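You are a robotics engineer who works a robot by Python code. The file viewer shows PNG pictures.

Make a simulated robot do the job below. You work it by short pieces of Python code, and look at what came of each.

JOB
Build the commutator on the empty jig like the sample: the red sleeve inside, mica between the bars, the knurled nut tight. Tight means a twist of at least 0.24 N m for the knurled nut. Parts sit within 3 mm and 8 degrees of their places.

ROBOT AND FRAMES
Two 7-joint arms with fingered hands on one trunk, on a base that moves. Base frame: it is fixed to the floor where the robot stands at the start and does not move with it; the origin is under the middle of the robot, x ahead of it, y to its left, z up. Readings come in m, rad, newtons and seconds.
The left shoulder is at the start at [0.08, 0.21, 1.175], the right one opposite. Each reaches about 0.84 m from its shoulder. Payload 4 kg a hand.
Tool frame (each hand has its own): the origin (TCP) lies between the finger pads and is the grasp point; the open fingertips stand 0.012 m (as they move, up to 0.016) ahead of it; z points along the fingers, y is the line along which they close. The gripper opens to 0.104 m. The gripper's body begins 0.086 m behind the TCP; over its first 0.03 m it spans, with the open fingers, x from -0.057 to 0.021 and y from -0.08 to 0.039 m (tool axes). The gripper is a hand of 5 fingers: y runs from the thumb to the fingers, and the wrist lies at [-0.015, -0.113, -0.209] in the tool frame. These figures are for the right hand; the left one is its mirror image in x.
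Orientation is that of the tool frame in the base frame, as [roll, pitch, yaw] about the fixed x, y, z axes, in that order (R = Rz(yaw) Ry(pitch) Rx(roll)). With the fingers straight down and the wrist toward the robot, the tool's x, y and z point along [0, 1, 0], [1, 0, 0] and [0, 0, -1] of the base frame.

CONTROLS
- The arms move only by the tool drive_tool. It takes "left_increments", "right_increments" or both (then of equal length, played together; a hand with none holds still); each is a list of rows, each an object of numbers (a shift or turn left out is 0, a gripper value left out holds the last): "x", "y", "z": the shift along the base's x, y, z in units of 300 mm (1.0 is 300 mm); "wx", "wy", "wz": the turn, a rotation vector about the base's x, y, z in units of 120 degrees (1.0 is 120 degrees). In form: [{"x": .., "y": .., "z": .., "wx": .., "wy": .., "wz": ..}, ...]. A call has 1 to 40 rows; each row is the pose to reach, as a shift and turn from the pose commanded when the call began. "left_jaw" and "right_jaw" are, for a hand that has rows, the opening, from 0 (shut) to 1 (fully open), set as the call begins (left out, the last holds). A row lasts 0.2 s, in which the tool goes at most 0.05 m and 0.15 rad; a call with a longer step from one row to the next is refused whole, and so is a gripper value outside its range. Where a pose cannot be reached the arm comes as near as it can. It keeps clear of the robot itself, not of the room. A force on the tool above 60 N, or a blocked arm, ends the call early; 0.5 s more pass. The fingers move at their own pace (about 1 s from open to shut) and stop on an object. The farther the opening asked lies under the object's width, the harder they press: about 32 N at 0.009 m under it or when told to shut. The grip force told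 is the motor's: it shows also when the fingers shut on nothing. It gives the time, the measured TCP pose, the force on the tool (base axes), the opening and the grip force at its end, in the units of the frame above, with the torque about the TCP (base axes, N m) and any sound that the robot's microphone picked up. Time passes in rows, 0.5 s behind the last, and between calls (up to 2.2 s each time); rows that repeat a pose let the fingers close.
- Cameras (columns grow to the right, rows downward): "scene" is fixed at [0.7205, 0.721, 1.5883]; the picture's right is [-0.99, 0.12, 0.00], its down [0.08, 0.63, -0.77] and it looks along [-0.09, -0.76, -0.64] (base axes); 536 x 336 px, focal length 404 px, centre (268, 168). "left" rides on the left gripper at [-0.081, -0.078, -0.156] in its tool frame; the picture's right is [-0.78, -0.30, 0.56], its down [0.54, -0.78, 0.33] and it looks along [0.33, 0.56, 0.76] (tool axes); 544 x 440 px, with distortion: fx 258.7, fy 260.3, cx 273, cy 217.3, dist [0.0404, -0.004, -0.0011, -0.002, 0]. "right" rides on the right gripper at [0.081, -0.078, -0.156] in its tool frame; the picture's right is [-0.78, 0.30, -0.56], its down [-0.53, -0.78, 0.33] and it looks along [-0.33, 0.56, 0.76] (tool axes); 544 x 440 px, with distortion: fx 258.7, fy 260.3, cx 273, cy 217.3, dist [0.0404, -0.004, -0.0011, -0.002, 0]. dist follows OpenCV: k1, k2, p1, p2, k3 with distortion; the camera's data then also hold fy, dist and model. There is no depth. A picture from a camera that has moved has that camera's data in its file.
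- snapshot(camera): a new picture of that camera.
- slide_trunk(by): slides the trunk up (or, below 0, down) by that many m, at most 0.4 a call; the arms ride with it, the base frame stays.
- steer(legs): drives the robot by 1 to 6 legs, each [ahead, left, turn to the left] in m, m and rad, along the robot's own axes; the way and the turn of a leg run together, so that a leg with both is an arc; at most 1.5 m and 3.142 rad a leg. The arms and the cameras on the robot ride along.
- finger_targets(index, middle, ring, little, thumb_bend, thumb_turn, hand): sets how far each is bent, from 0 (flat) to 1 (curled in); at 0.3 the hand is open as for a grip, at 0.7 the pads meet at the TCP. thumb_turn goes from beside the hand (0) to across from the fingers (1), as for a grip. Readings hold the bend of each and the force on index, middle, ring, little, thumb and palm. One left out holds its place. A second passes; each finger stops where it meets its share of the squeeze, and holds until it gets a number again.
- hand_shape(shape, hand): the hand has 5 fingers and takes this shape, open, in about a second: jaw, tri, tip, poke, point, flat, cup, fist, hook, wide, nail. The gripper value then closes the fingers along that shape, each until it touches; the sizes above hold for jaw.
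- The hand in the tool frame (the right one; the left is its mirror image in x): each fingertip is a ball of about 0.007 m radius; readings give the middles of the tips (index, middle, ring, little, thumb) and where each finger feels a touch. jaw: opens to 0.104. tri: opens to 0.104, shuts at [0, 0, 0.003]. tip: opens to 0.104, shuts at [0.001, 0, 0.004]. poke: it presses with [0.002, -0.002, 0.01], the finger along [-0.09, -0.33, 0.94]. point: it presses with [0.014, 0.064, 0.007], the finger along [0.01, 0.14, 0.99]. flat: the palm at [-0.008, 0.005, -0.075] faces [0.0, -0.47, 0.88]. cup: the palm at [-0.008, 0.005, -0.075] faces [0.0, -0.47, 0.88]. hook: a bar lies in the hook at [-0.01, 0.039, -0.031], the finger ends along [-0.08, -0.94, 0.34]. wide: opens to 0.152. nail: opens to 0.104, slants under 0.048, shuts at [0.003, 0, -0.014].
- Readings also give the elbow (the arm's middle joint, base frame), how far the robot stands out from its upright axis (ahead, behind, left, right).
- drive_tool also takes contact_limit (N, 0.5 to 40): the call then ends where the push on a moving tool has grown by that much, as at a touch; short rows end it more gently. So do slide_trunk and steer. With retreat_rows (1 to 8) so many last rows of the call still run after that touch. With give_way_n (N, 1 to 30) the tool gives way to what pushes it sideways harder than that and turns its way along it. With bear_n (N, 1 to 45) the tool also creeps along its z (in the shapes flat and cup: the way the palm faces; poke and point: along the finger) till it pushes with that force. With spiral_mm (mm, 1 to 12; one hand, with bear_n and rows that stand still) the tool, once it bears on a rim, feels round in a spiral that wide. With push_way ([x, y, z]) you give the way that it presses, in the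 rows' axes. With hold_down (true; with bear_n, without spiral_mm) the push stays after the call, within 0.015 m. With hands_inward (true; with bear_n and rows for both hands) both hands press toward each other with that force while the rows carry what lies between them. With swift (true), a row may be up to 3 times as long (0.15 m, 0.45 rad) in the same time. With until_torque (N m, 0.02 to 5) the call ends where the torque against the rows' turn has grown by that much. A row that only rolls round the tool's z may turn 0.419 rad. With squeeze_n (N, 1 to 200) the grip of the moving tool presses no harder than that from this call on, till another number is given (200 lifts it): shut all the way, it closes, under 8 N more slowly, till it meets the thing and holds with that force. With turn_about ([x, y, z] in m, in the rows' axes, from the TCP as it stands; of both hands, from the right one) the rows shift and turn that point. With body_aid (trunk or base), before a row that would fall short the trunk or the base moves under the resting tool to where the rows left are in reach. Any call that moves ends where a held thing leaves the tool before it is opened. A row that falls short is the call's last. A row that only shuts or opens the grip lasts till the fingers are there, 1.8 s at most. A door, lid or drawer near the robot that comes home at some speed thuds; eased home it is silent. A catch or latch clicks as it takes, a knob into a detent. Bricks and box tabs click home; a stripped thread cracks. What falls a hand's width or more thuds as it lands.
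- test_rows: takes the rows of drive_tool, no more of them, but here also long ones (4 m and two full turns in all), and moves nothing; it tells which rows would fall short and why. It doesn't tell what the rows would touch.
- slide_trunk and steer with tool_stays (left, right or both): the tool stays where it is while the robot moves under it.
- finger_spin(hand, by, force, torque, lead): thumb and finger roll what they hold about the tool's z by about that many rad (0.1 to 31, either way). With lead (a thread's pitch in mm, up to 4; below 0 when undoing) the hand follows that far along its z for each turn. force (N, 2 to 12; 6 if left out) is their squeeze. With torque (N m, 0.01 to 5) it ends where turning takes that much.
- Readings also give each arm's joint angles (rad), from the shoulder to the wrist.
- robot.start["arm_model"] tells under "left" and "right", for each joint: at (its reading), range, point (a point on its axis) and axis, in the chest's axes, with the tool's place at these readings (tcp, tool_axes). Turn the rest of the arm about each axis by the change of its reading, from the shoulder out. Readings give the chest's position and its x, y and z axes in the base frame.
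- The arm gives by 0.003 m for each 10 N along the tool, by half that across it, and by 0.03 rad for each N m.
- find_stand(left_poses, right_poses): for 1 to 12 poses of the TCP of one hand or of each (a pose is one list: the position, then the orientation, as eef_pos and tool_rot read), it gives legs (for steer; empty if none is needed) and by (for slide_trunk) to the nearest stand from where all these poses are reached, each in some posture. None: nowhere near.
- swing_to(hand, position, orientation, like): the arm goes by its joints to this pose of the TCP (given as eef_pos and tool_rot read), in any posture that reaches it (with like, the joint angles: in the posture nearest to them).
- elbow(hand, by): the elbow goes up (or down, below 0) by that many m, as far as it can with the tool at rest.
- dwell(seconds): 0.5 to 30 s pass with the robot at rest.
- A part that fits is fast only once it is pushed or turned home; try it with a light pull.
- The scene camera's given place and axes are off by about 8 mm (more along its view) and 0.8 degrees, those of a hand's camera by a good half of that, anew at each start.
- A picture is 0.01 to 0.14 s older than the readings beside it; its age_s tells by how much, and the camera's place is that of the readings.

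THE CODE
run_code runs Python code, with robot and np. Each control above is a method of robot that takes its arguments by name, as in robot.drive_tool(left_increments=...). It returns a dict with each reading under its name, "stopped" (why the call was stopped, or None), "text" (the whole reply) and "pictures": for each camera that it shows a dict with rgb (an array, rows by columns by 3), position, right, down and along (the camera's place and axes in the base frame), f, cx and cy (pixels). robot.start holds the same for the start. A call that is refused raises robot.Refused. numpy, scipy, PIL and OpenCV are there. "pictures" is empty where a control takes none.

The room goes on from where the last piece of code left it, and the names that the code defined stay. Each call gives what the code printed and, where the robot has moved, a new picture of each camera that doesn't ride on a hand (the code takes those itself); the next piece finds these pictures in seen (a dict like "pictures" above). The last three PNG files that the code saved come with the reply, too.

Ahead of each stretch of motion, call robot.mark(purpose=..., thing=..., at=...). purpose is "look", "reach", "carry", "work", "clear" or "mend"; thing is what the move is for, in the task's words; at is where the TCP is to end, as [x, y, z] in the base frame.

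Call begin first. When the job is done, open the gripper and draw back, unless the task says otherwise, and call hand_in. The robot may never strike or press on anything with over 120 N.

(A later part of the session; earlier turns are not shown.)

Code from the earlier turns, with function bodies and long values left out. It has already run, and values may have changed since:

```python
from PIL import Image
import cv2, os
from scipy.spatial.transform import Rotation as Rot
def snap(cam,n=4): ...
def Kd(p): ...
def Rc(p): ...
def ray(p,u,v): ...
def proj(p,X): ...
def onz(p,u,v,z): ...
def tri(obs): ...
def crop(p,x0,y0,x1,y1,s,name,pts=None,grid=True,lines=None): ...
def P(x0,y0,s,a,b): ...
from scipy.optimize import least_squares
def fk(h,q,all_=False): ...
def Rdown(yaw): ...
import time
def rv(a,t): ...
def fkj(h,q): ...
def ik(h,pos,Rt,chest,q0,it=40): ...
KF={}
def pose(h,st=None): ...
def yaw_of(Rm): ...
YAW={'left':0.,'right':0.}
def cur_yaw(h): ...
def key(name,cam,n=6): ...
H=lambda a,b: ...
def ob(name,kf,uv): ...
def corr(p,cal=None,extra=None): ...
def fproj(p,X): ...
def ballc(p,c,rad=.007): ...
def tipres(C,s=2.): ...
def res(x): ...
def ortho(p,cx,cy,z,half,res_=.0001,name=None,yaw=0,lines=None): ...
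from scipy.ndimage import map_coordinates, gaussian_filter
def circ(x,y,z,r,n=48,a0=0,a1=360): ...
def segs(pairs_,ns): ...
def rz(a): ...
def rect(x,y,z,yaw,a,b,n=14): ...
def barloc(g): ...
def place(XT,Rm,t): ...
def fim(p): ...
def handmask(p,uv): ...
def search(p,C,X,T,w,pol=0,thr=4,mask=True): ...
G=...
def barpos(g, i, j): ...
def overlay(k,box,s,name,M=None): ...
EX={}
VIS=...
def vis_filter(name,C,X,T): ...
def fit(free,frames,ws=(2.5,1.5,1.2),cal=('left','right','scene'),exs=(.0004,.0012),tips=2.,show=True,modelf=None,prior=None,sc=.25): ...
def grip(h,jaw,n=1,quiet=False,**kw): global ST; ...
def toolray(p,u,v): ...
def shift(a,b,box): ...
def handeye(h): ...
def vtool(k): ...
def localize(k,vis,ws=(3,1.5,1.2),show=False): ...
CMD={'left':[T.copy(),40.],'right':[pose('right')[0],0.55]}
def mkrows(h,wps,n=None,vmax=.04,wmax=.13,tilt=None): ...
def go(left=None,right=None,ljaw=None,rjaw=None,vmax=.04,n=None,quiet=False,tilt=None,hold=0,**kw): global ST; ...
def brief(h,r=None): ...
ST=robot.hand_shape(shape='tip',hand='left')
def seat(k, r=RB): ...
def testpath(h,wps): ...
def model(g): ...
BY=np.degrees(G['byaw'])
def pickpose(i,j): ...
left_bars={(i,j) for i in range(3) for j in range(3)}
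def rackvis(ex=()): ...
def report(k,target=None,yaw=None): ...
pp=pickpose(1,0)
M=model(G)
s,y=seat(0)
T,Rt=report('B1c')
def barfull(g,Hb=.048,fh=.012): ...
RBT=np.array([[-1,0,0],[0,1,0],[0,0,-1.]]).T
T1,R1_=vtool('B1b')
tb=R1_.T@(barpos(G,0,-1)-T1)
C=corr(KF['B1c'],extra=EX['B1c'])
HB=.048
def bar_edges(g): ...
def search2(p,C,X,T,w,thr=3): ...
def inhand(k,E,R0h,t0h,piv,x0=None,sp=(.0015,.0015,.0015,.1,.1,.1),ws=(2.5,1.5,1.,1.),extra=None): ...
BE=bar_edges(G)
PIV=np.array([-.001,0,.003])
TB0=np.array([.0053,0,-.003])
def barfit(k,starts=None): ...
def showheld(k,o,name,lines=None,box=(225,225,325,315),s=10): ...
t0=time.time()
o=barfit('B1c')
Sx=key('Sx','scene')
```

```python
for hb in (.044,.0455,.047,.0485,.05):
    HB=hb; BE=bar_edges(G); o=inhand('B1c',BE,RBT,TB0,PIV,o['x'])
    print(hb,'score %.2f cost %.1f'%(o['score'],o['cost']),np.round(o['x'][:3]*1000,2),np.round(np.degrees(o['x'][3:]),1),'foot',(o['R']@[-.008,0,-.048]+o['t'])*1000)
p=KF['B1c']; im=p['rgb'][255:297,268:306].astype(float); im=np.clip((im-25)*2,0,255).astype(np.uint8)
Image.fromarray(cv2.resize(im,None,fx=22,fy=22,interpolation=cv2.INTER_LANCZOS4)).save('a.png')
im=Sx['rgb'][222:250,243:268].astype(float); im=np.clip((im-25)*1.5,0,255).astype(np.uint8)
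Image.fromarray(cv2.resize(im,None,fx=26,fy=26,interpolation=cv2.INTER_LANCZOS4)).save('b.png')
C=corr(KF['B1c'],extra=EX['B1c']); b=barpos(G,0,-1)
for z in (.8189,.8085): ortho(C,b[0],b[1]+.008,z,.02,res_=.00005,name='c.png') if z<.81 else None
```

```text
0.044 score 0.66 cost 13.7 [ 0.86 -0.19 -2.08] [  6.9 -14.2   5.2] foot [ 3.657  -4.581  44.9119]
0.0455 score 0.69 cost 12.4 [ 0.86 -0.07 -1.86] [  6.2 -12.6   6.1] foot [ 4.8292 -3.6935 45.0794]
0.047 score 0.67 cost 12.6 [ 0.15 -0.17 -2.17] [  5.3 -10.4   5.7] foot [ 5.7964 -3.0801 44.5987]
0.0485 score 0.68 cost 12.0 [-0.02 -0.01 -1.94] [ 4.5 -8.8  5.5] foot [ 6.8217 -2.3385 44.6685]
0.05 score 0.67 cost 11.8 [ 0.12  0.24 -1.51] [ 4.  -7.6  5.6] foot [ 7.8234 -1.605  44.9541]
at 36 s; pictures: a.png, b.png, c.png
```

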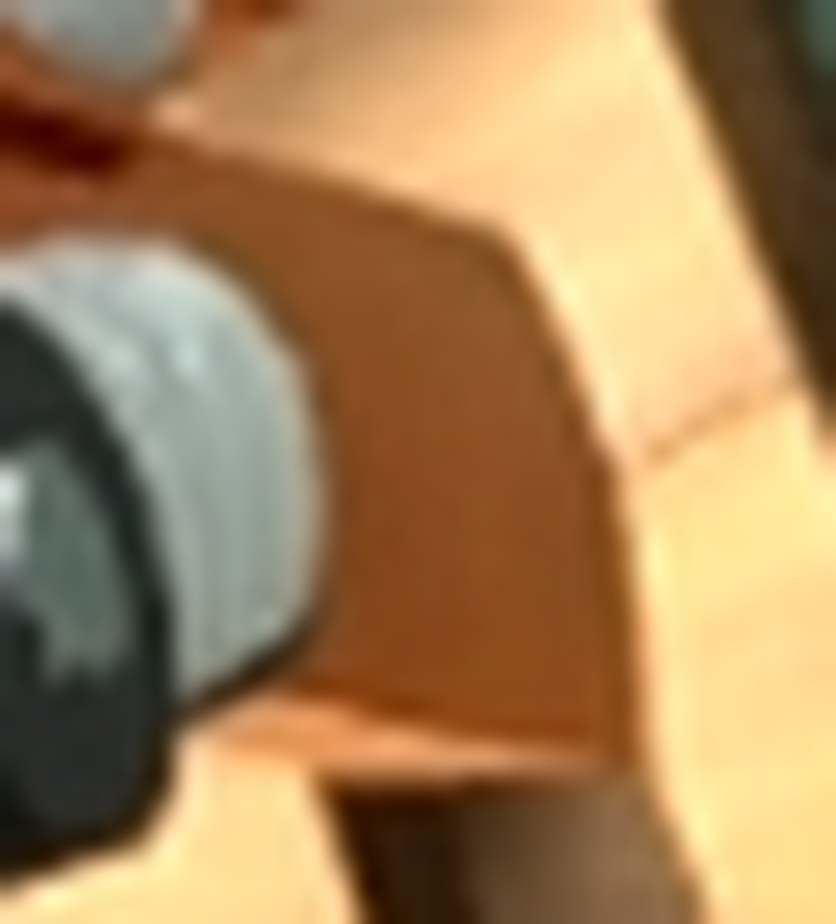

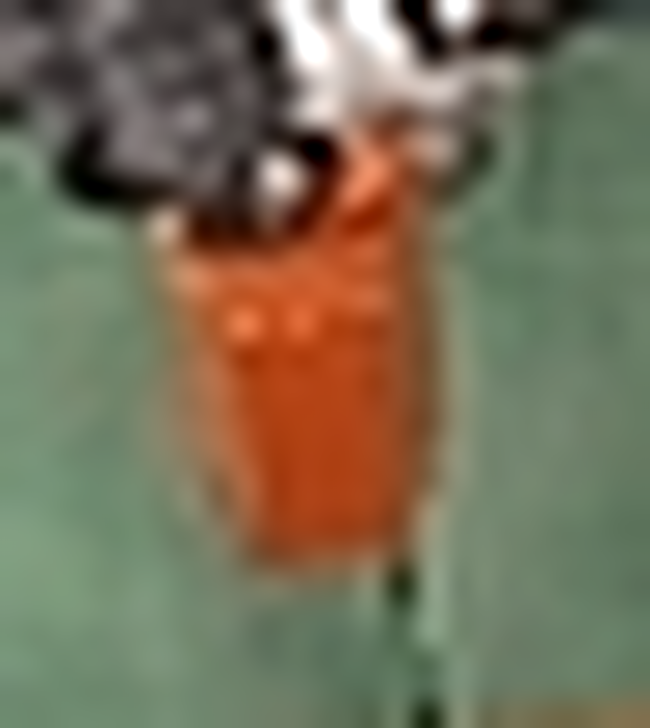

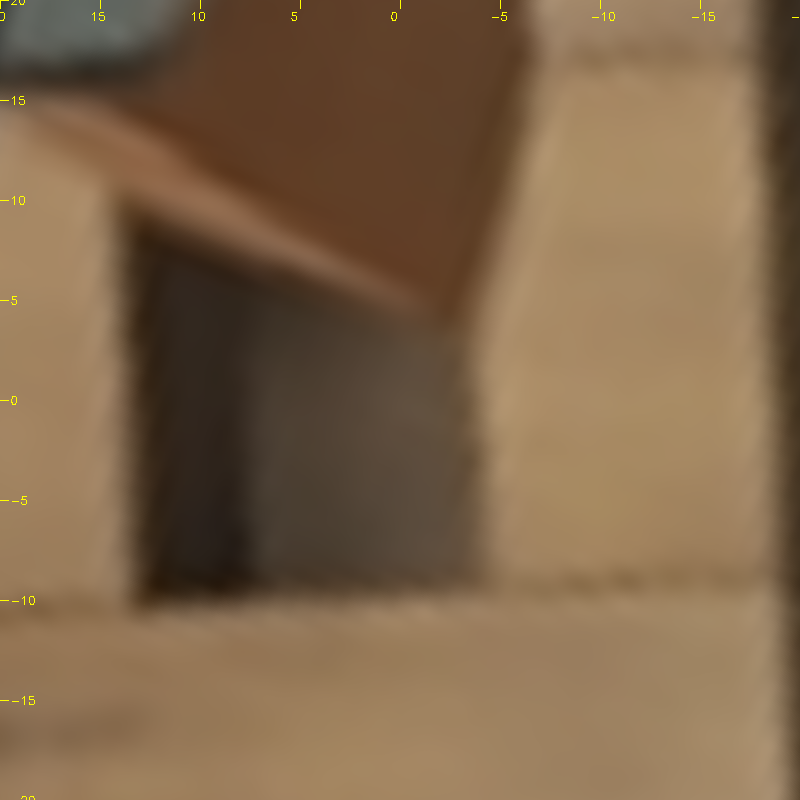

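```python
HB=.048; BE=bar_edges(G); o=inhand('B1c',BE,RBT,TB0,PIV,o['x'])
def dbg(k,o,E,name,w=1.5,box=(240,245,305,300),s=16):
    X=E[0]@o['R'].T+o['t']; ok,n,q,b=search2(KF[k],o['C'],X,E[1]@o['R'].T,w); e=((fproj(o['C'],X)-q)*n).sum(1)
    for i in np.unique(E[2]): m=(E[2]==i)&ok; print(i,np.round(e[m],1),int(b[m].mean()) if m.any() else 0)
    crop(KF[k],*box,s,name,pts=q[ok],lines=[fproj(o['C'],X[E[2]==i]) for i in np.unique(E[2])])
dbg('B1c',o,BE,'a.png')
```

```text
0 [ 0.7 -0.3  0.   0.2] 17
1 [-0.  -0.2 -0.2 -0.2  0.1  0. ] 41
2 [0.3 0.6] 49
3 [-0.4  0.4  0.5  0.   0.1] 30
4 [-0.   0.   0.   0.   0.1  0.2] 45
5 [-0.1 -0.1  0.   0.  -0.2  0.1] 38
6 [-0.6 -0.8] 30
7 [-0.5 -0. ] 12
8 [ 0.4  0.2  0.3  0.4  0.1  0.3  0.4 -0.1] 28
9 [-0.4 -0.4 -0.  -0.1  0.2  0.   0.3] 36
10 [ 0.8  0.4  0.2  0.1 -0.1 -0.2 -0.8] 36
11 [ 0.6 -0.2 -0.   0.4  0.6  0.6  0.5] 13
12 [ 0.1 -1.  -1.1  0.1  0.1  0.1  0.1] 16
at 36 s; pictures: a.png
```

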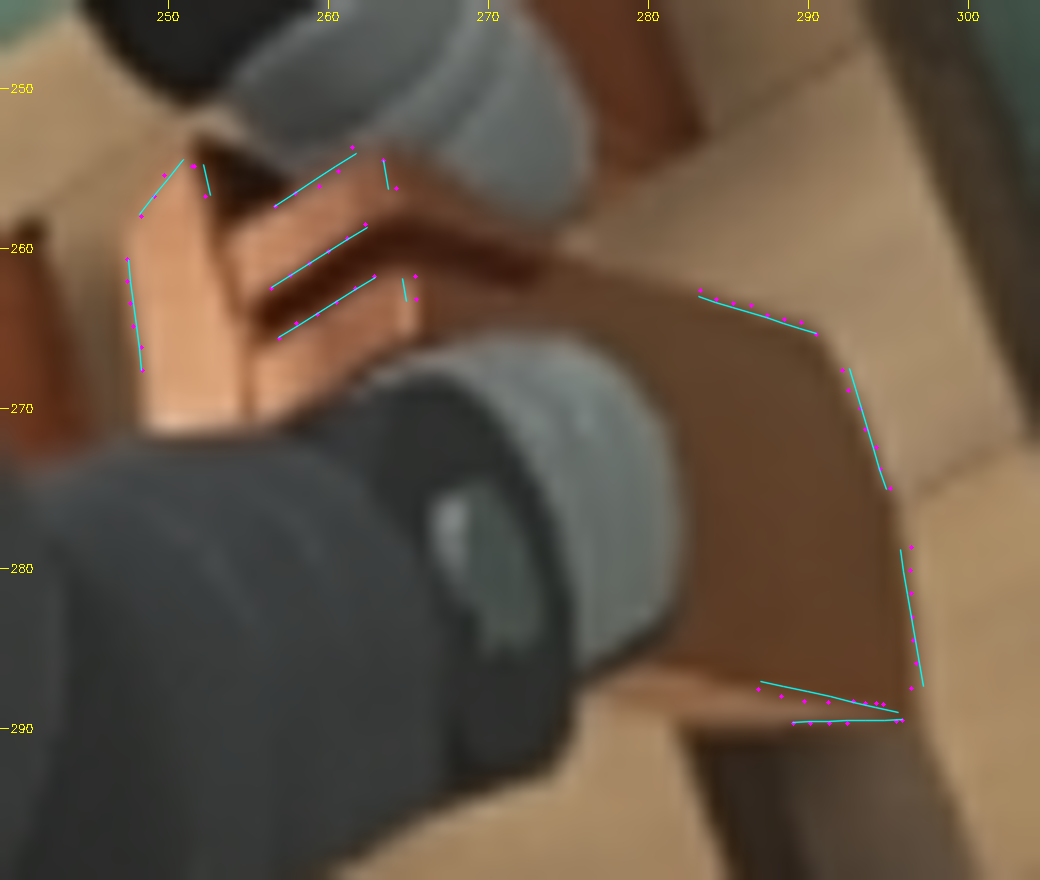

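```python
RO=.0378
def arcx(t): return G['xo']+np.sqrt(RO**2-t**2)-np.sqrt(RO**2-G['wo']**2)
def bar_edges(g):
    A=lambda *v:np.array(v,float); tn=np.tan(np.radians(20)); xo,wo,xs,xi=g['xo'],g['wo'],g['xs'],g['xi']; ws=wo-(xo-xs)*tn; wn=wo-(xo-xi)*tn; l=g['fl']; w=g['fw']; wi=g['fwi']; zf=g['fz']
    mix=lambda a,b,s,t:(a+(b-a)*s,a+(b-a)*t); ts=np.linspace(wo,-wo,5)
    E=[(A(xo,wo,0),A(xs,ws,0)),mix(A(xs,ws,0),A(xs,-ws,0),0,.5),(A(arcx(wo*.6),wo*.6,0),A(xo,wo,0)),
       (A(l,w,zf),A(.001,w,zf)),(A(0,wi,zf),A(l,wi,zf)),(A(l,-wi,zf),A(0,-wi,zf)),(A(l,-w*.8,zf),A(l,-wi,zf)),(A(l,wi,zf),A(l,w,zf)),
       (A(xo,wo,-.030),A(xo,wo,-HB))]+[(A(arcx(a),a,-HB),A(arcx(b),b,-HB)) for a,b in zip(ts[:-1],ts[1:])]+[(A(xo,-wo,-HB+.003),A(xo,-wo,-.030)),mix(A(xo,-wo,-HB),A(xi,-wn,-HB),0.1,.8)]
    ns=[4,6,2,5,6,6,2,2,9,4,4,4,4,6,6]
    return segs(E,ns)+(np.repeat(np.arange(len(E)),ns),)
BE=bar_edges(G); o=barfit('B1c',[o['x']]); FOOT=np.array([-.008,0,-.048]); print((o['R']@FOOT+o['t'])*1000)
dbg('B1c',o,BE,'a.png')
for h in CMD:
    if len(CMD[h])==2: CMD[h].append(np.zeros(3))
def Rcmd(y,tv): return Rdown(y)@cv2.Rodrigues(np.array(tv,float))[0]
def mkrows(h,wps,n=None,vmax=.04,wmax=.135,start=None):
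    from scipy.interpolate import PchipInterpolator
    p0,y0,t0=start or CMD[h]
    pts=np.array([np.r_[p0,y0,t0]]+[np.r_[w[0],w[1],w[2] if len(w)>2 else np.zeros(3)] for w in wps]); dP=np.diff(pts,axis=0)
    seg=np.maximum(np.linalg.norm(dP[:,:3],axis=1)/vmax,np.hypot(np.radians(dP[:,3]),np.linalg.norm(dP[:,4:],axis=1))/wmax)+1e-6
    s=np.r_[0,np.cumsum(seg)]
    f=PchipInterpolator(s,pts) if len(pts)>2 else (lambda t:pts[0]+(pts[1]-pts[0])*t/s[-1])
    N=n or max(1,int(np.ceil(s[-1]))+(s[-1]>1)); R0_=Rcmd(y0,t0)
    while True:
        u=np.arange(1,N+1)/N; a=min(.5,1.5/N)
        g=np.where(u<a,u*u/(2*a),np.where(u>1-a,1-a-(1-u)**2/(2*a),u-a/2))/(1-a)
        Q=np.array([f(t*s[-1]) for t in g]); D=np.diff(np.vstack([pts[0],Q]),axis=0)
        Rs=Rot.from_matrix([R0_]+[Rcmd(q[3],q[4:]) for q in Q])
        if np.linalg.norm(D[:,:3],axis=1).max()<.048 and (Rs[1:]*Rs[:-1].inv()).magnitude().max()<.147: break
        N+=1
    rows=[]; prev=np.zeros(3)
    for i,q in enumerate(Q):
        w=(Rs[i+1]*Rs[0].inv()).as_rotvec(); an=np.linalg.norm(w)
        if an>2:
            w2=w*(an-2*np.pi)/an
            if np.linalg.norm(w2-prev)<np.linalg.norm(w-prev): w=w2
        prev=w; w=w/np.radians(120); d=(q[:3]-p0)/.3
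        rows.append(dict(x=float(d[0]),y=float(d[1]),z=float(d[2]),wx=float(w[0]),wy=float(w[1]),wz=float(w[2])))
    return rows
def go(left=None,right=None,ljaw=None,rjaw=None,vmax=.04,n=None,quiet=False,hold=0,**kw):
    global ST
    W={h:w for h,w in (('left',left),('right',right)) if w is not None}
    N=max(len(mkrows(h,w,n=n,vmax=vmax)) for h,w in W.items())
    a={h+'_increments':mkrows(h,w,n=N,vmax=vmax) for h,w in W.items()}
    a={k:v+[v[-1]]*hold for k,v in a.items()}
    if ljaw is not None: a['left_jaw']=ljaw
    if rjaw is not None: a['right_jaw']=rjaw
    ST=robot.drive_tool(**a,**kw)
    for h,w in W.items():
        YAW[h]=w[-1][1]
        CMD[h]=[np.array(w[-1][0],float),float(w[-1][1]),np.array(w[-1][2],float) if len(w[-1])>2 else np.zeros(3)]
        if not quiet: brief(h); print('   reading - aim (mm)',np.round((pose(h)[0]-CMD[h][0])*1000,1))
    return ST
JY=2.6; RF=.0307
def seatpose(k,o,zfoot,dr=0,dt=0):
    y=JY+40*k; a=np.radians(y-90); tv=-o['x'][3:]; Rt=Rcmd(y,tv)
    fw=np.array([G['jx'],G['jy'],zfoot])+rz(a)@[RF+dr,dt,0]
    return (fw-Rt@(o['R']@FOOT+o['t']),y,tv)
hv=seatpose(0,o,.866,dr=.001); print(hv)
p=CMD['left'][0]
go(left=[((p*.7+hv[0]*.3)*[1,1,0]+[-.012,0,.945],JY,hv[2]*.4),(hv[0]+[-.008,.012,.034],JY,hv[2]*.9),hv],vmax=.035)
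key('B1d','left'); localize('B1d',['jplate','ro','ri','splate','mrack'],show=True); T,Rt=report('B1d')
o2=barfit('B1d',[o['x']]); showheld('B1d',o2,'b.png',box=(210,200,350,330),s=7)
```

```text
score 0.73 shift mm [ 0.24  0.64 -1.13] turn deg [ 3.2 -8.3  3.3] sd [0.51 0.46 0.81 0.32 0.3  0.85]
[ 7.3734 -1.0887 45.4528]
0 [ 1.2 -0.2 -0.1  0.1] 17
1 [ 0.2 -0.  -0.2 -0.4  0.1 -0.1] 42
2 [0.4 0.5] 51
3 [-1.   0.4  0.5  0.   0.1] 30
4 [ 0.   0.   0.2  0.1 -0.  -0. ] 44
5 [ 0.1  0.1  0.1 -0.2 -0.2 -0. ] 38
6 [-0.1 -0.3] 29
7 [-0.3  0.1] 11
8 [-0.1 -0.1 -0.1  0.2 -0.  -0.   0.1 -0.2 -0.1] 24
9 [ 0.1 -0.   0.2 -0. ] 36
10 [ 0.   0.1  0.1 -0.2] 38
11 [0.1 0.1 0.3 0.2] 35
12 [-0.  -0.2 -0.2 -0.2] 36
13 [] 0
14 [ 0.2  0.2 -0.1  1.1  1.1  1.1] 19
(array([ 0.6816, -0.1046,  0.9099]), 2.6, array([-0.0554,  0.1449, -0.0573]))
l t 38.8 p [ 0.6802 -0.1069  0.9106] yaw 5.5 tz [0.0477 0.1441] F [0.5, 0.2, -2.3] M [-0.02, -0.02, -0.02] op 0.0064 gf 18.2 ff [16.1, 0.0, 0.0, 0.0, 16.1, 0.1] q [-0.14  1.49 -1.71  1.67  0.84 -1.79  1.85] stop None
   > left_touch: [[-0.0016, 0.0047, 0.0038], -, -, -, [-0.0012, -0.0054, 0.0025]]
   > left joints allow a turn about the tool's z of: [4.189, -1.571]
   reading - aim (mm) [-1.4 -2.3  0.7]

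B1d 126 mad 0.14 [ 0.18 -0.93 -0.19 -0.61  2.2  -0.6 ]
B1d vision TCP [ 0.68   -0.1068  0.9116] yaw 5.60 tz [0.0471 0.1435] minus aim [-1.7 -2.2  1.6] minus reading [-0.2  0.1  1. ] 
score 0.68 shift mm [-0.45 -0.56 -2.33] turn deg [  4.7 -11.    4.3] sd [0.56 0.46 0.84 0.32 0.42 0.82]
at 39 s; pictures: scene, a.png, b.png
```

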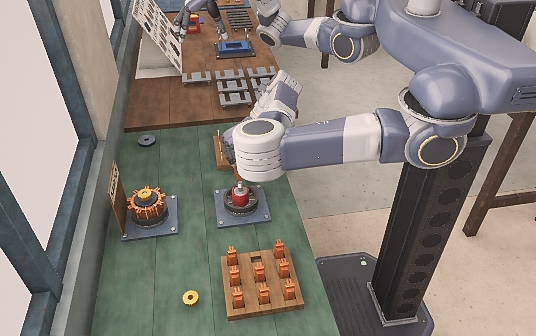

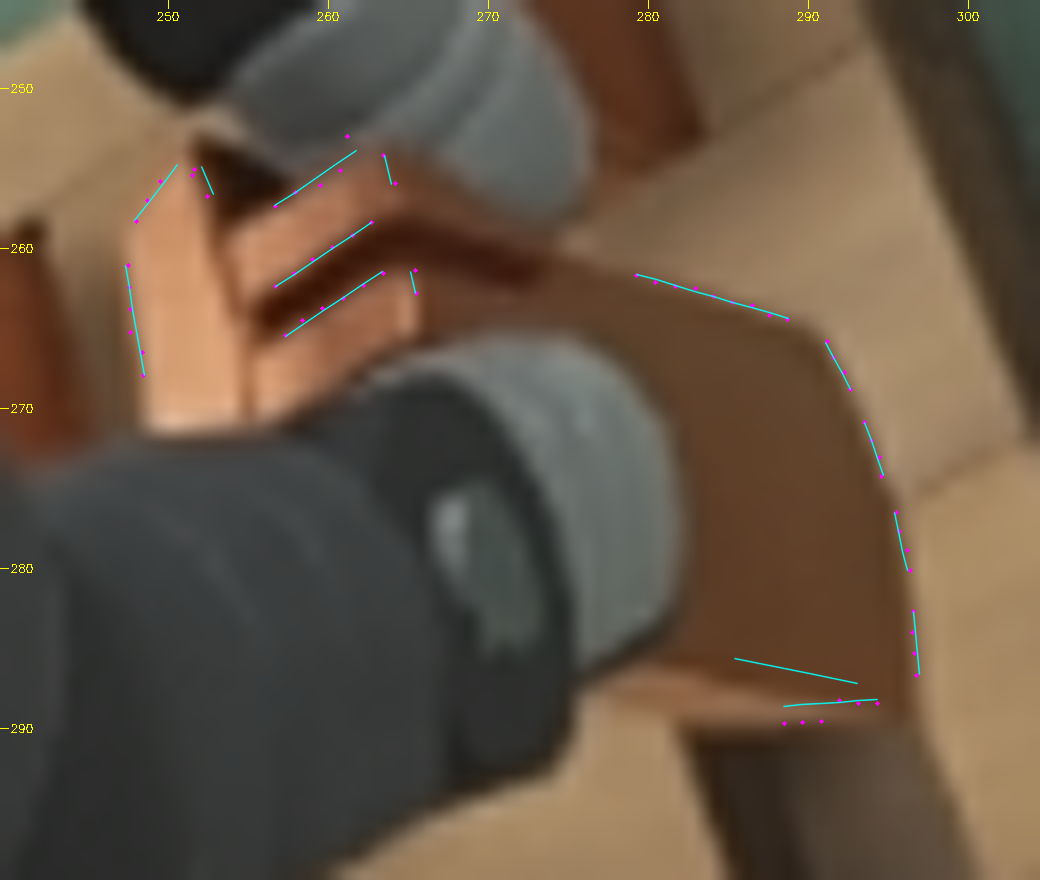

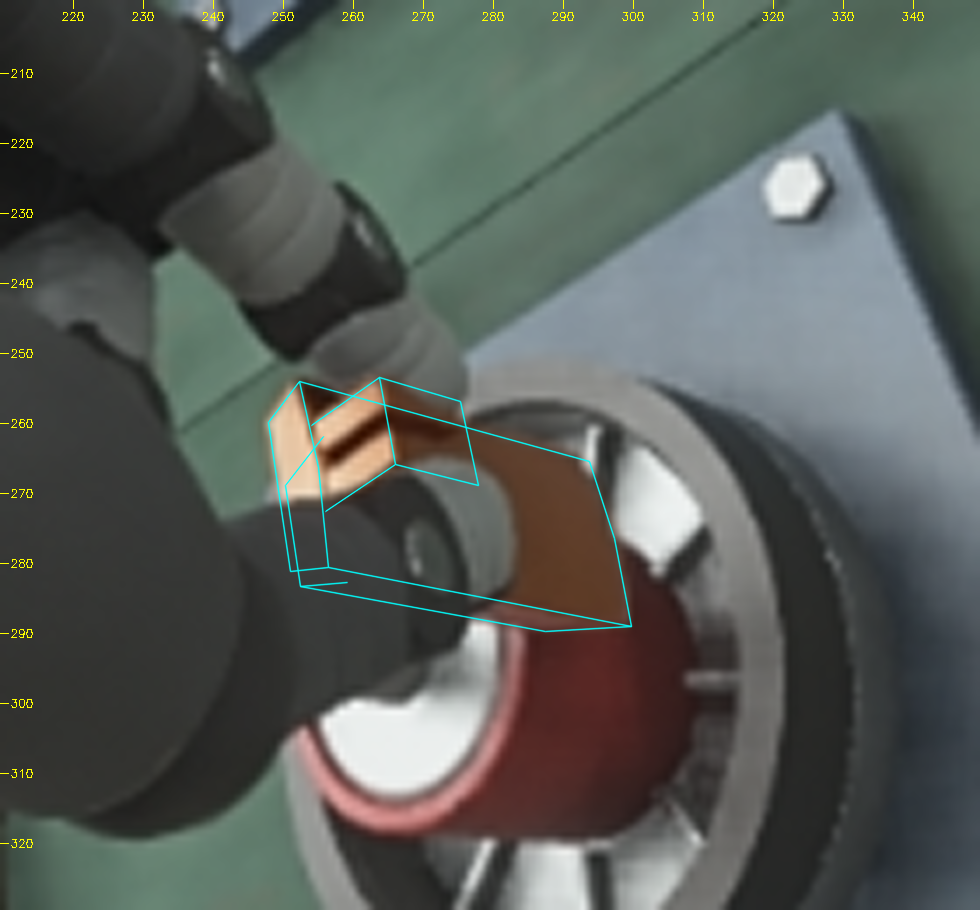

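```python
C=corr(KF['B1a'],extra=EX['B1a']); Rb=rz(G['byaw']-np.pi/2)
ls=[fproj(C,l@Rb.T+barpos(G,-1,j)) for j in (-1,0) for l in barfull(G,Hb=.0376)[0:5]]
crop(KF['B1a'],195,315,325,405,9,'a.png',lines=ls);crop(KF['B1a'],195,315,325,405,9,'b.png')
crop(KF['L9'],240,40,400,200,7,'c.png')
```

```text
at 39 s; pictures: a.png, b.png, c.png
```

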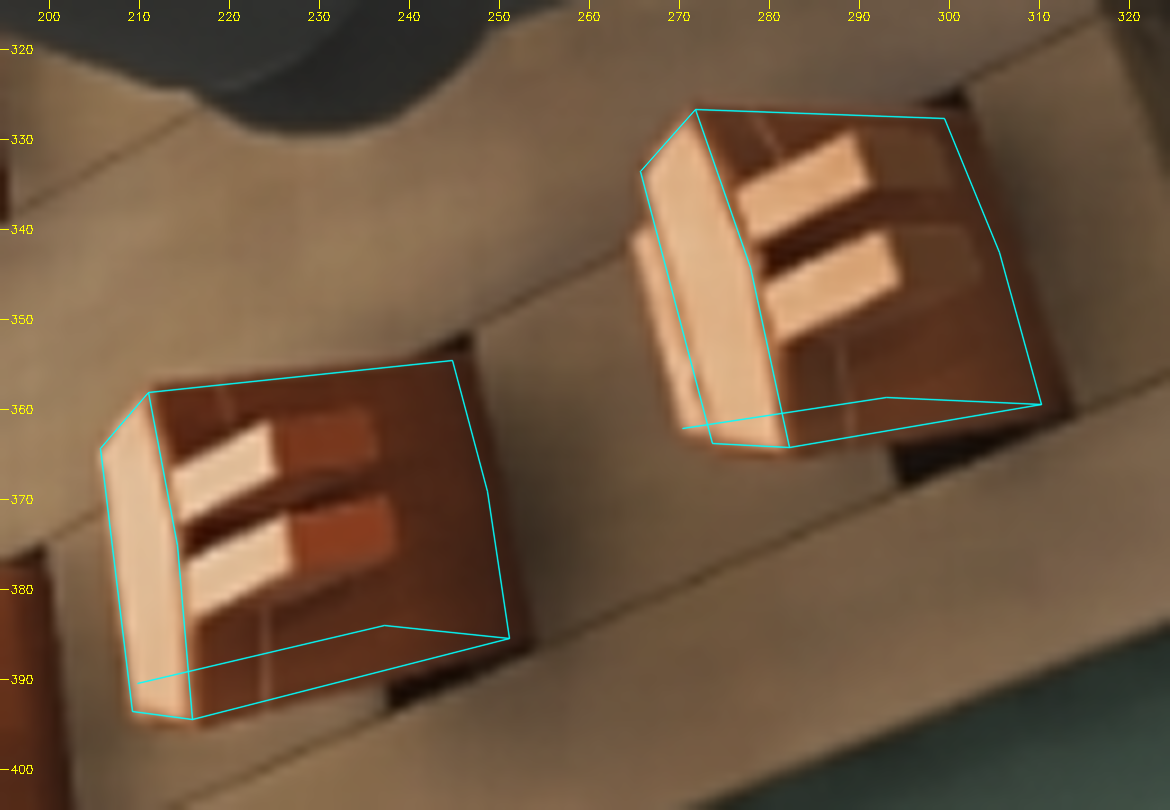

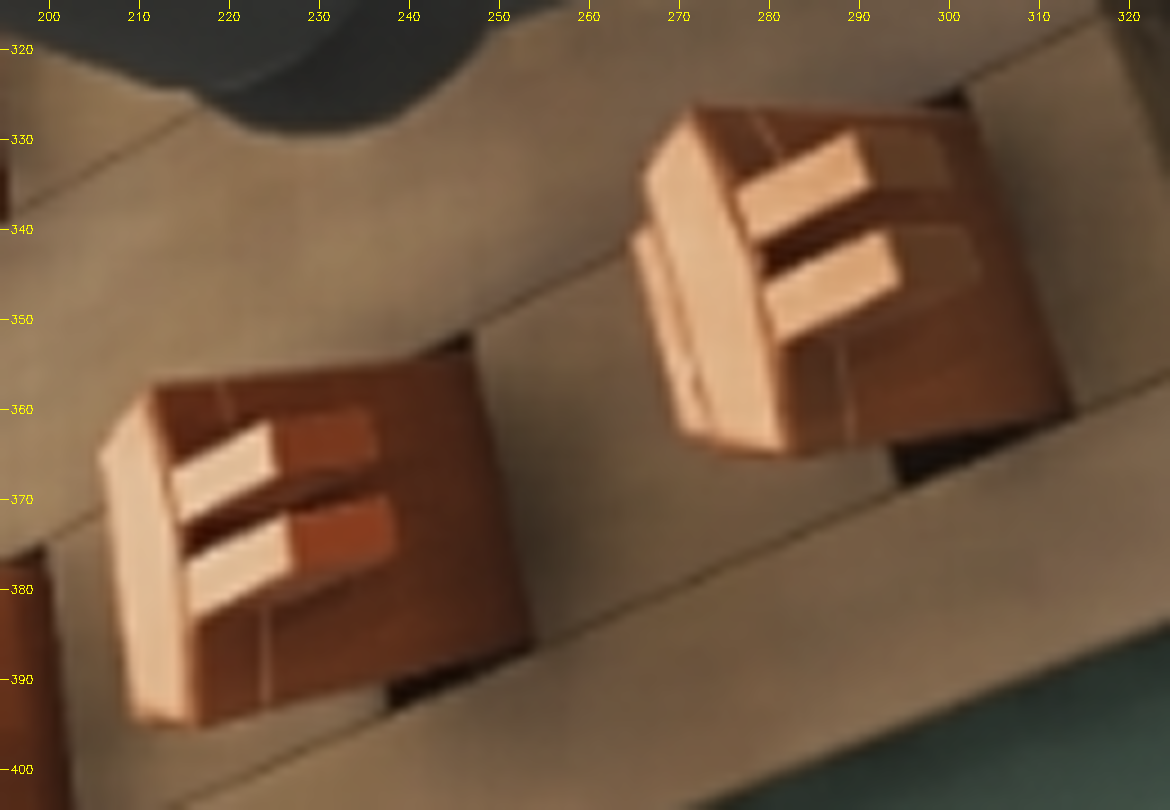

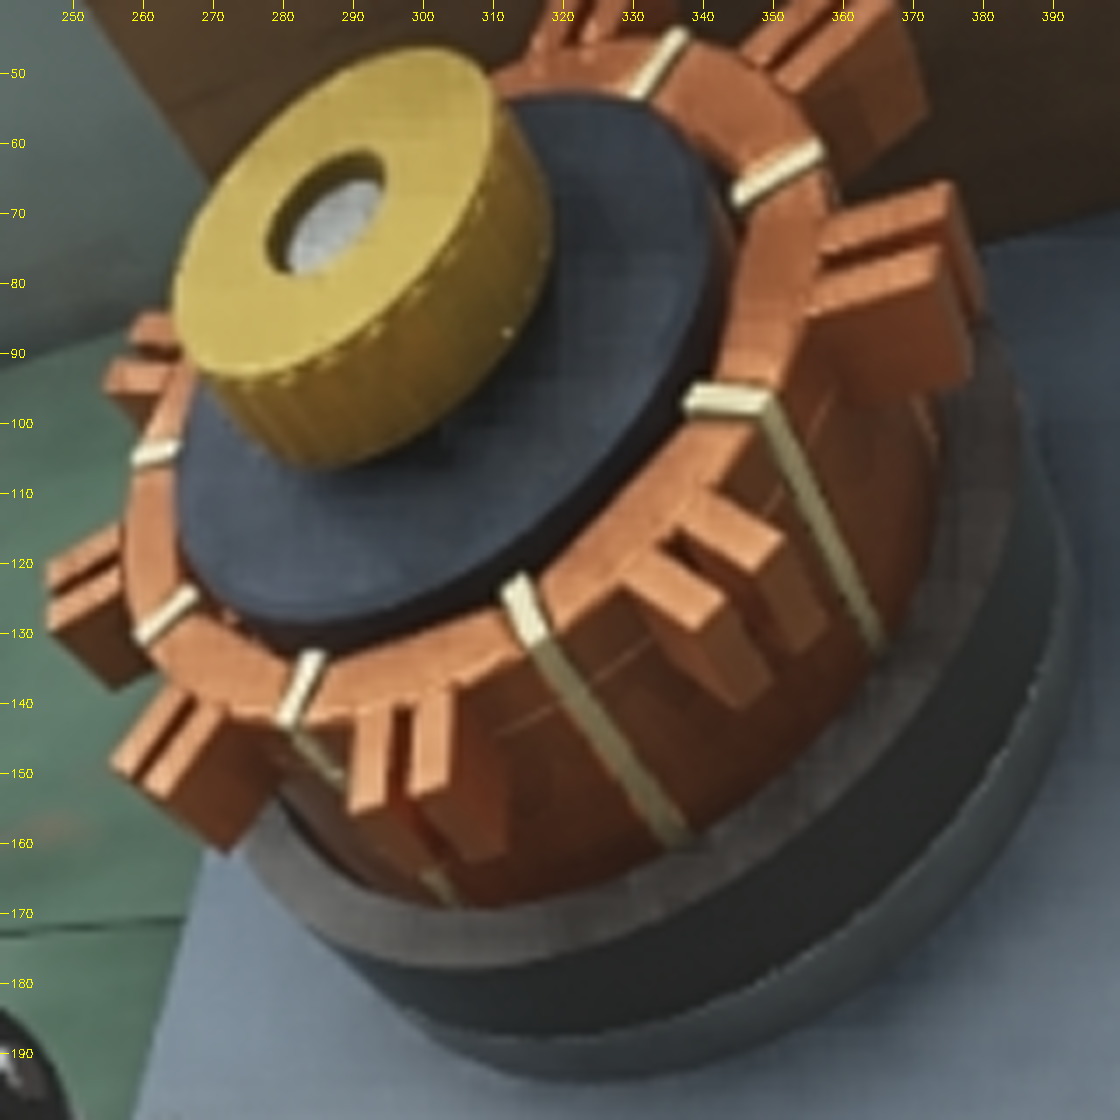

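```python
model3=model
G.update(wb=.0113,xb=-.002)
def model(g):
    M=model3(g); A=lambda *v:np.array(v,float); Rb=rz(g['byaw']-np.pi/2)
    e=segs([(A(g['xb'],g['wb'],-.001),A(g['xb'],g['wb'],-.03)),(A(g['xb'],-g['wb'],-.02),A(g['xb'],-g['wb'],-.001))],[10,8])
    for i in range(3):
        for j in range(3): M['v%d%d'%(i,j)]=place(e,Rb,barpos(g,i-1,j-1))+(0,)
    return M
sv={k:VIS[k] for k in ('B1a','L12','L3')}
VIS['B1a']=['v00','v01'];VIS['L12']=['v00','v01','v11'];VIS['L3']=['v20','v21','v22']
r=fit(['wb','xb'],['B1a','L12','L3'],cal=(),exs=None,ws=(1.5,1)); VIS.update(sv)
def bar_edges(g,xm=-.0005):
    A=lambda *v:np.array(v,float); tn=np.tan(np.radians(20)); xo,wo,xs,xi=g['xo'],g['wo'],g['xs'],g['xi']; ws=wo-(xo-xs)*tn; l=g['fl']; w=g['fw']; wi=g['fwi']; zf=g['fz']
    xb,wb=g['xb'],g['wb']; wn=wb-(xb-xi)*tn; ax=lambda t:xm+(xb-xm)*abs(t/wb)**1.5
    mix=lambda a,b,s,t:(a+(b-a)*s,a+(b-a)*t); ts=np.linspace(wb,-wb,5)
    E=[(A(xo,wo,0),A(xs,ws,0)),mix(A(xs,ws,0),A(xs,-ws,0),0,.5),(A(-.0017,wo*.6,0),A(xo,wo,0)),
       (A(l,w,zf),A(.001,w,zf)),(A(0,wi,zf),A(l,wi,zf)),(A(l,-wi,zf),A(0,-wi,zf)),(A(l,-w*.8,zf),A(l,-wi,zf)),(A(l,wi,zf),A(l,w,zf)),
       (A(xb,wb,-.030),A(xb,wb,-HB))]+[(A(ax(a),a,-HB),A(ax(b),b,-HB)) for a,b in zip(ts[:-1],ts[1:])]+[(A(xb,-wb,-HB+.003),A(xb,-wb,-.030)),mix(A(xb,-wb,-HB),A(xi,-wn,-HB),0.1,.8)]
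    ns=[4,6,2,5,6,6,2,2,9,4,4,4,4,6,6]
    return segs(E,ns)+(np.repeat(np.arange(len(E)),ns),)
HB=.0476; BE=bar_edges(G)
o1=barfit('B1c',[o['x']]); print((o1['R']@FOOT+o1['t'])*1000); dbg('B1c',o1,BE,'a.png')
o2=barfit('B1d',[o['x']]); print((o2['R']@FOOT+o2['t'])*1000); dbg('B1d',o2,BE,'b.png')
def barworld(k,o,kk):
    T,Rt=vtool(k); a=np.radians(JY+40*kk-90); Rs=rz(a); J0=np.array([G['jx'],G['jy'],0])
    f=Rs.T@(Rt@(o['R']@FOOT+o['t'])+T-J0); w=np.degrees(Rot.from_matrix(Rs.T@Rt@o['R']).as_rotvec())
    print('foot: dr %.1f dt %.1f z %.1f | lean about r,t,z'%((f[0]-RF)*1000,f[1]*1000,f[2]*1000),np.round(w,1)); return f,w
barworld('B1d',o2,0)
```

```text
wb=11.47(0.05) xb=-3.01(0.30)
B1a 18 mad 0.12 [ 0.3  -0.24  0.84 -0.16 -0.4   1.23]
L12 51 mad 0.22 [-0.67 -0.49  0.07  0.03 -1.61 -0.08]
L3 44 mad 0.14 [-0.25  0.47  0.79 -1.57  0.18  0.68]
score 0.82 shift mm [ 0.11  0.31 -1.66] turn deg [ 3.7 -9.   3.6] sd [0.55 0.45 0.81 0.31 0.37 0.68]
[ 6.7324 -1.7676 45.002 ]
0 [ 1.1 -0.3 -0.2  0. ] 17
1 [ 0.  -0.  -0.2 -0.3 -0.  -0.1] 41
2 [0.1 0.4] 53
3 [-0.5  0.5  0.6  0.   0. ] 30
4 [ 0.   0.1  0.1  0.  -0.  -0. ] 45
5 [ 0.1  0.   0.1 -0.2 -0.2 -0. ] 38
6 [-0.3 -0.5] 30
7 [-0.4 -0. ] 11
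8 [-0.  -0.1 -0.2  0.   0.2 -0.1  0.  -0.1 -0.2] 24
9 [0.2 0.2 0.4 0.1] 36
10 [-0.   0.1 -0.1 -0.4] 36
11 [-0.2 -0.1  0.2  0.2] 37
12 [ 0.   0.   0.1 -0. ] 34
13 [-0.3  0.1  0.4  0.3  0.1  0.3] 18
14 [-1.1  0.1 -0.1 -0.1 -0.2 -0.2] 19
score 0.69 shift mm [-0.58 -0.24 -2.09] turn deg [  3.7 -11.4   2.2] sd [0.52 0.45 0.83 0.31 0.36 0.73]
[ 4.1619 -2.6679 44.8333]
0 [-0.8 -0.7 -0.4 -0.4] 42
1 [ 0.1 -0.  -0.2 -0.3 -0.3 -0.2] 46
2 [0.4 0.1] 67
3 [ 0.2  0.3  0.2  0.3 -0.2] 55
4 [ 0.2 -0.1 -0.1 -0.   0.  -0. ] 73
5 [ 0.  -0.1 -0.  -0.  -0.  -0.2] 72
6 [-0.  -0.3] 64
7 [-0.4 -0.1] 40
8 [ 0.5  0.2 -0.5 -0.1  0.3  0.5 -0.3 -0.2 -0.7] 9
9 [-0.3 -0.5  0.7 -0. ] 35
10 [ 1.5  1.2  0.6 -0. ] 43
11 [ 0.1  1.3 -0.2] 37
12 [0.3 0.3 0.1 0. ] 18
13 [-0.1  0.2  0.4 -0.1] 9
14 [-0.1  0.3  0.3  0.2  0.  -0.1] 8
foot: dr 6.7 dt -3.0 z 867.7 | lean about r,t,z [-0.3 -3.4  1. ]
at 39 s; pictures: a.png, b.png
```

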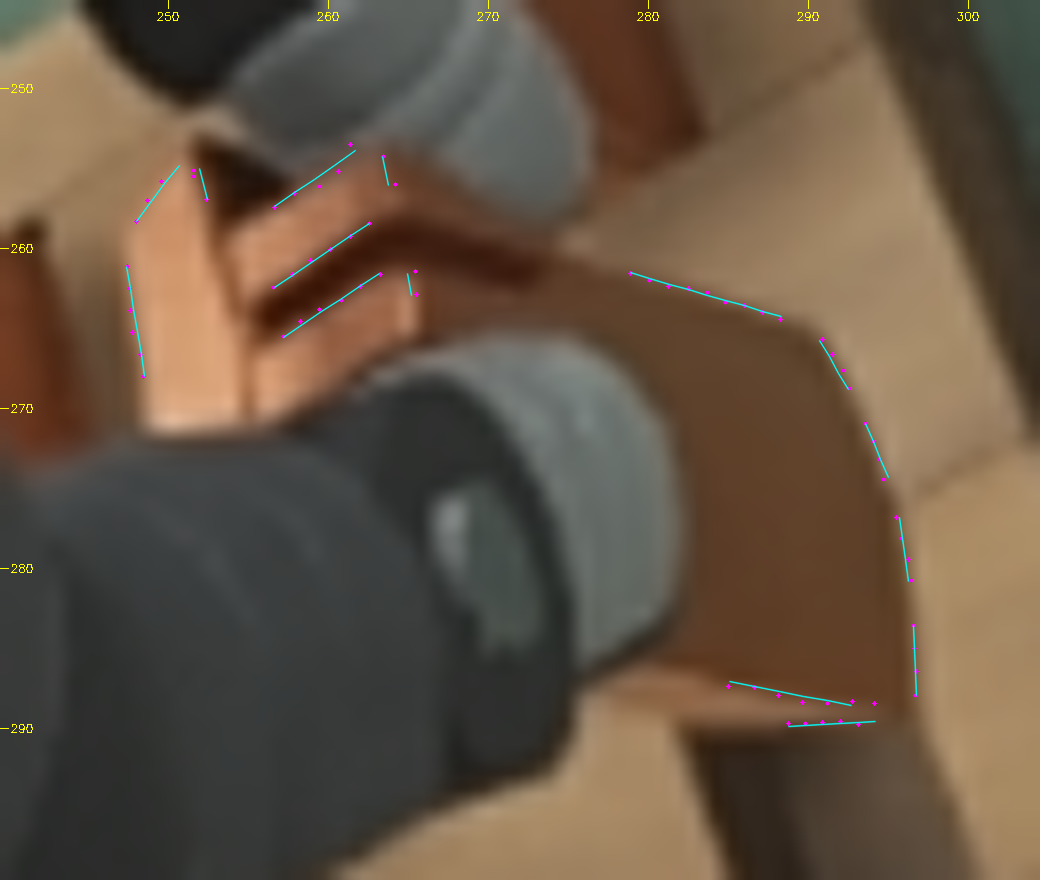

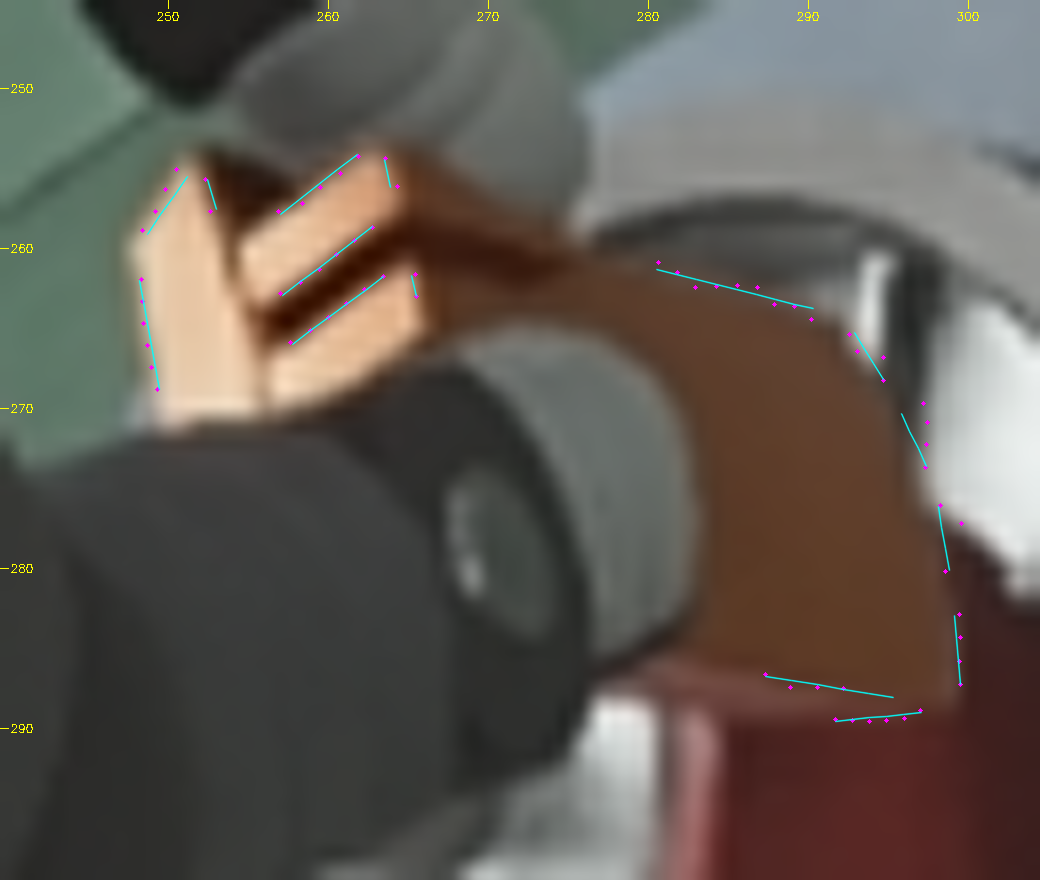

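```python
def sync(k):
    h=KF[k]['cam']; CMD[h][0]=vtool(k)[0].copy()
sync('B1d')
hv=seatpose(0,o2,.843,dr=.0008); print(hv)
go(left=[hv],vmax=.008)
key('B1e','left'); localize('B1e',['jplate','ro','ri','splate','mrack'],show=True); T,Rt=report('B1e')
o3=barfit('B1e',[o2['x']]); print((o3['R']@FOOT+o3['t'])*1000); barworld('B1e',o3,0)
showheld('B1e',o3,'a.png',box=(210,200,350,330),s=7); dbg('B1e',o3,BE,'b.png')
```

```text
(array([ 0.6825, -0.1035,  0.8862]), 2.6, array([-0.0653,  0.1996, -0.0385]))
l t 40.1 p [ 0.6841 -0.1027  0.8844] yaw 4.6 tz [0.0503 0.1989] F [-0.5, 0.8, -0.2] M [-0.02, 0.02, -0.03] op 0.0064 gf 18.1 ff [16.0, 0.0, 0.0, 0.1, 16.1, 0.0] q [-0.17  1.44 -1.78  1.62  0.8  -1.76  1.83] stop None
   > left_touch: [[-0.0012, 0.0045, 0.0037], -, -, -, [-0.0019, -0.005, 0.0029]]
   > left joints allow a turn about the tool's z of: [4.189, -1.745]
   reading - aim (mm) [ 1.6  0.8 -1.8]

B1e 114 mad 0.17 [-0.35 -0.92 -0.48  0.51 -0.27 -2.12]
B1e vision TCP [ 0.685  -0.1026  0.8848] yaw 4.51 tz [0.0522 0.1972] minus aim [ 2.5  0.8 -1.4] minus reading [0.9 0.1 0.4] 
score 0.69 shift mm [-0.31 -0.13 -1.8 ] turn deg [  3.7 -11.3   3.6] sd [0.52 0.46 0.83 0.31 0.34 0.87]
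[ 4.5579 -2.2916 45.1221]
foot: dr -0.2 dt 2.9 z 841.3 | lean about r,t,z [-0.1 -0.1 -1.4]
0 [-0.3 -0.2 -0.2] 49
1 [ 0.2 -0.  -0.2 -0.2 -0.1 -0.2] 42
2 [0.4 0.2] 65
3 [0.  0.2 0.3 0.4 0. ] 54
4 [ 0.  -0.  -0.1 -0.   0.1  0.1] 76
5 [-0.2 -0.2 -0.   0.1  0.1 -0.2] 75
6 [-0.1 -0.3] 55
7 [-0.5 -0. ] 51
8 [ 0.5  0.1  0.3  0.6  0.   0.5  0.6 -0.   0.2] 19
9 [ 0.5  0.1  0.  -0.1] 88
10 [-0.   0.2 -0.  -0.1] 91
11 [-0.4  0.5  0.1  0.2] 12
12 [0.7 0.6 0.5 0.5] 7
13 [1.3 1.5 1.5] 9
14 [-0.3  0.1  0.2  0.1 -0.  -0. ] 11
at 40 s; pictures: scene, a.png, b.png
```

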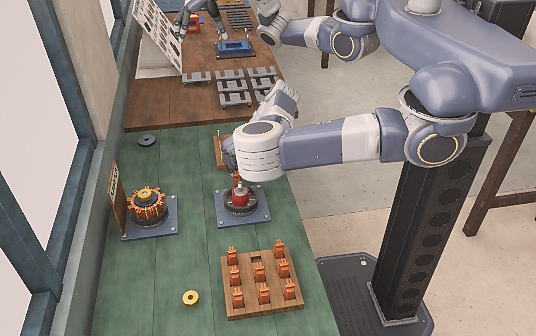

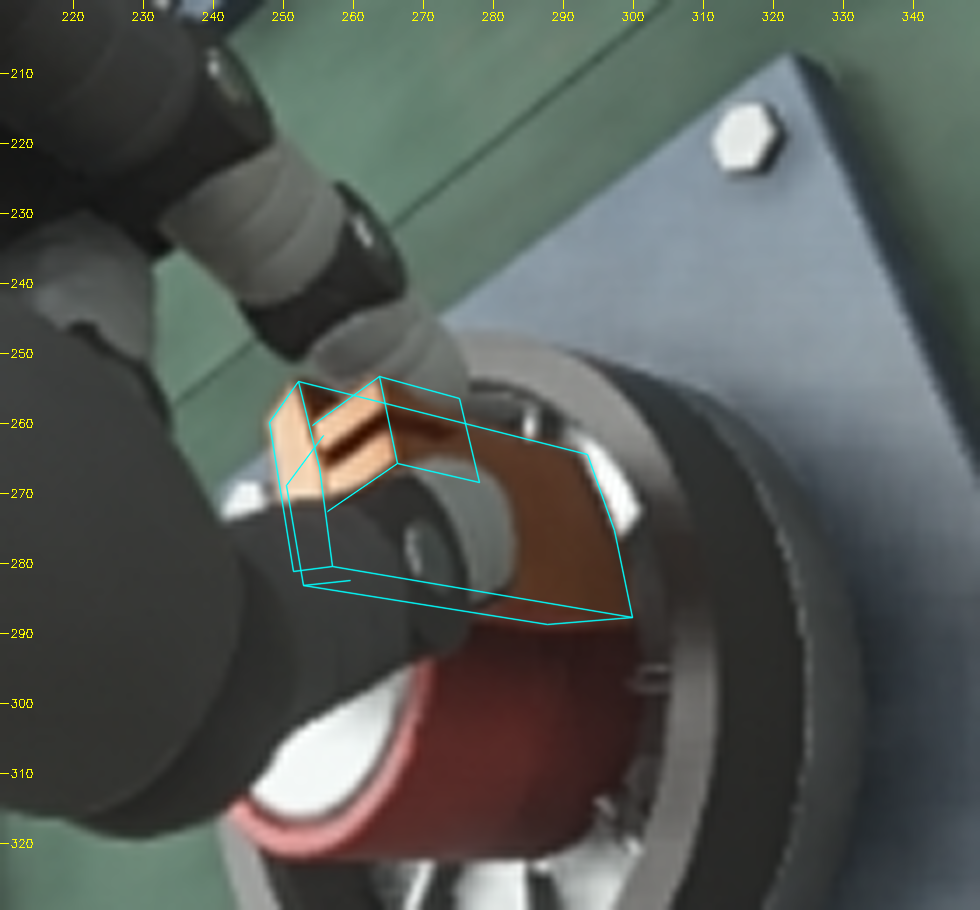

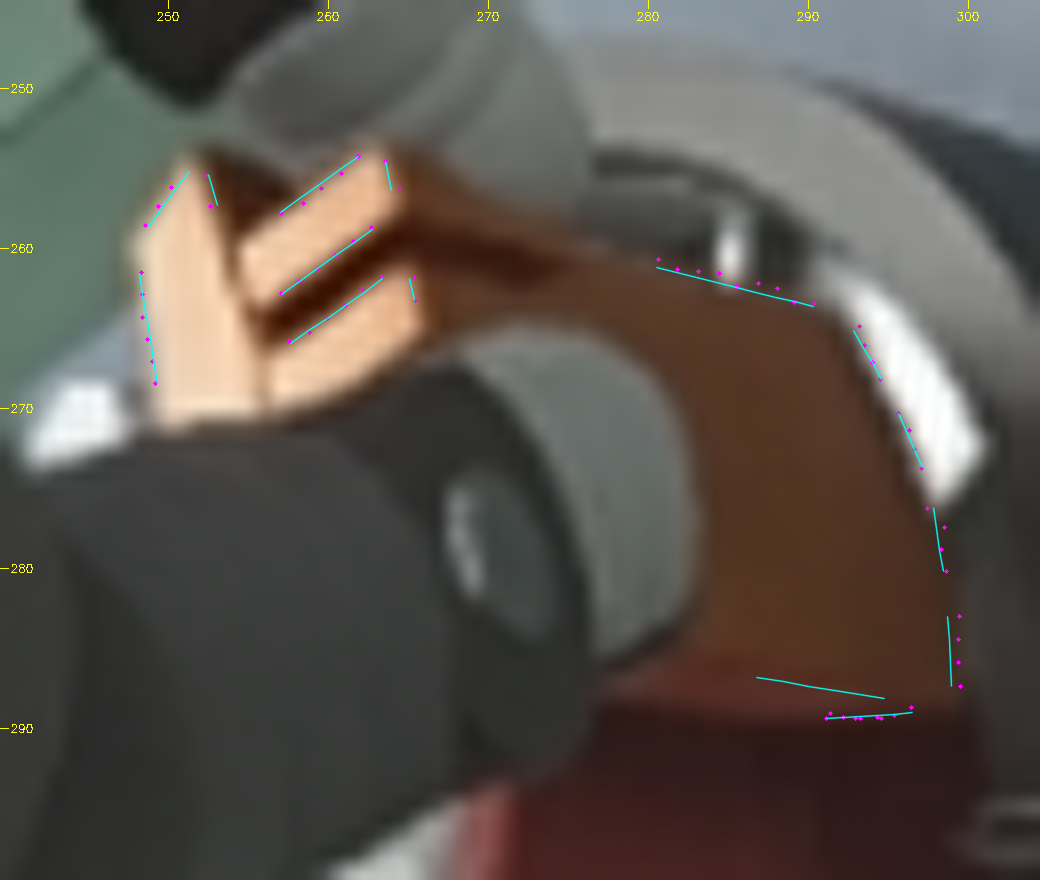

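```python
sync('B1e')
om=dict(o3); 
hv=seatpose(0,o3,.829,dr=.0003); hv=(hv[0],hv[1],hv[2]); print(hv,CMD['left'])
go(left=[hv],vmax=.005,contact_limit=3)
key('B1f','left'); localize('B1f',['jplate','ro','ri','splate','mrack'],show=True); T,Rt=report('B1f')
o4=barfit('B1f',[o3['x']]); print((o4['R']@FOOT+o4['t'])*1000); barworld('B1f',o4,0);barworld('B1f',o3,0)
showheld('B1f',o4,'a.png',box=(210,200,350,330),s=7)
```

```text
(array([ 0.6823, -0.1033,  0.8724]), 2.6, array([-0.065 ,  0.1971, -0.0636])) [array([ 0.685 , -0.1026,  0.8848]), 2.6, array([-0.0653,  0.1996, -0.0385])]
l t 41.2 p [ 0.6826 -0.1025  0.873 ] yaw 5.7 tz [0.0505 0.1983] F [-0.4, -0.9, -1.4] M [-0.04, 0.01, 0.01] op 0.0064 gf 18.3 ff [16.0, 0.0, 0.0, 0.1, 16.1, 0.0] q [-0.18  1.42 -1.8   1.61  0.78 -1.77  1.86] stop None
   > left_touch: [[-0.0024, 0.0037, 0.0034], -, -, -, [-0.0023, -0.0046, 0.0029]]
   > left joints allow a turn about the tool's z of: [4.189, -1.571]
   reading - aim (mm) [0.3 0.8 0.6]

B1f 112 mad 0.20 [-0.27 -0.83 -0.36  2.05 -0.3  -1.57]
B1f vision TCP [ 0.682  -0.1026  0.8732] yaw 5.67 tz [0.0525 0.1993] minus aim [-0.4  0.6  0.8] minus reading [-0.6 -0.1  0.2] 
score 0.57 shift mm [1.06 0.93 0.37] turn deg [ 1.7 -8.1  5.4] sd [0.56 0.5  0.91 0.36 0.34 0.73]
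[ 8.3322  0.7114 46.9552]
foot: dr -4.5 dt 2.7 z 829.0 | lean about r,t,z [ 1.9  3.3 -2. ]
foot: dr -0.3 dt -0.2 z 829.8 | lean about r,t,z [ 0.2 -0.  -0.2]
at 41 s; pictures: scene, a.png
```

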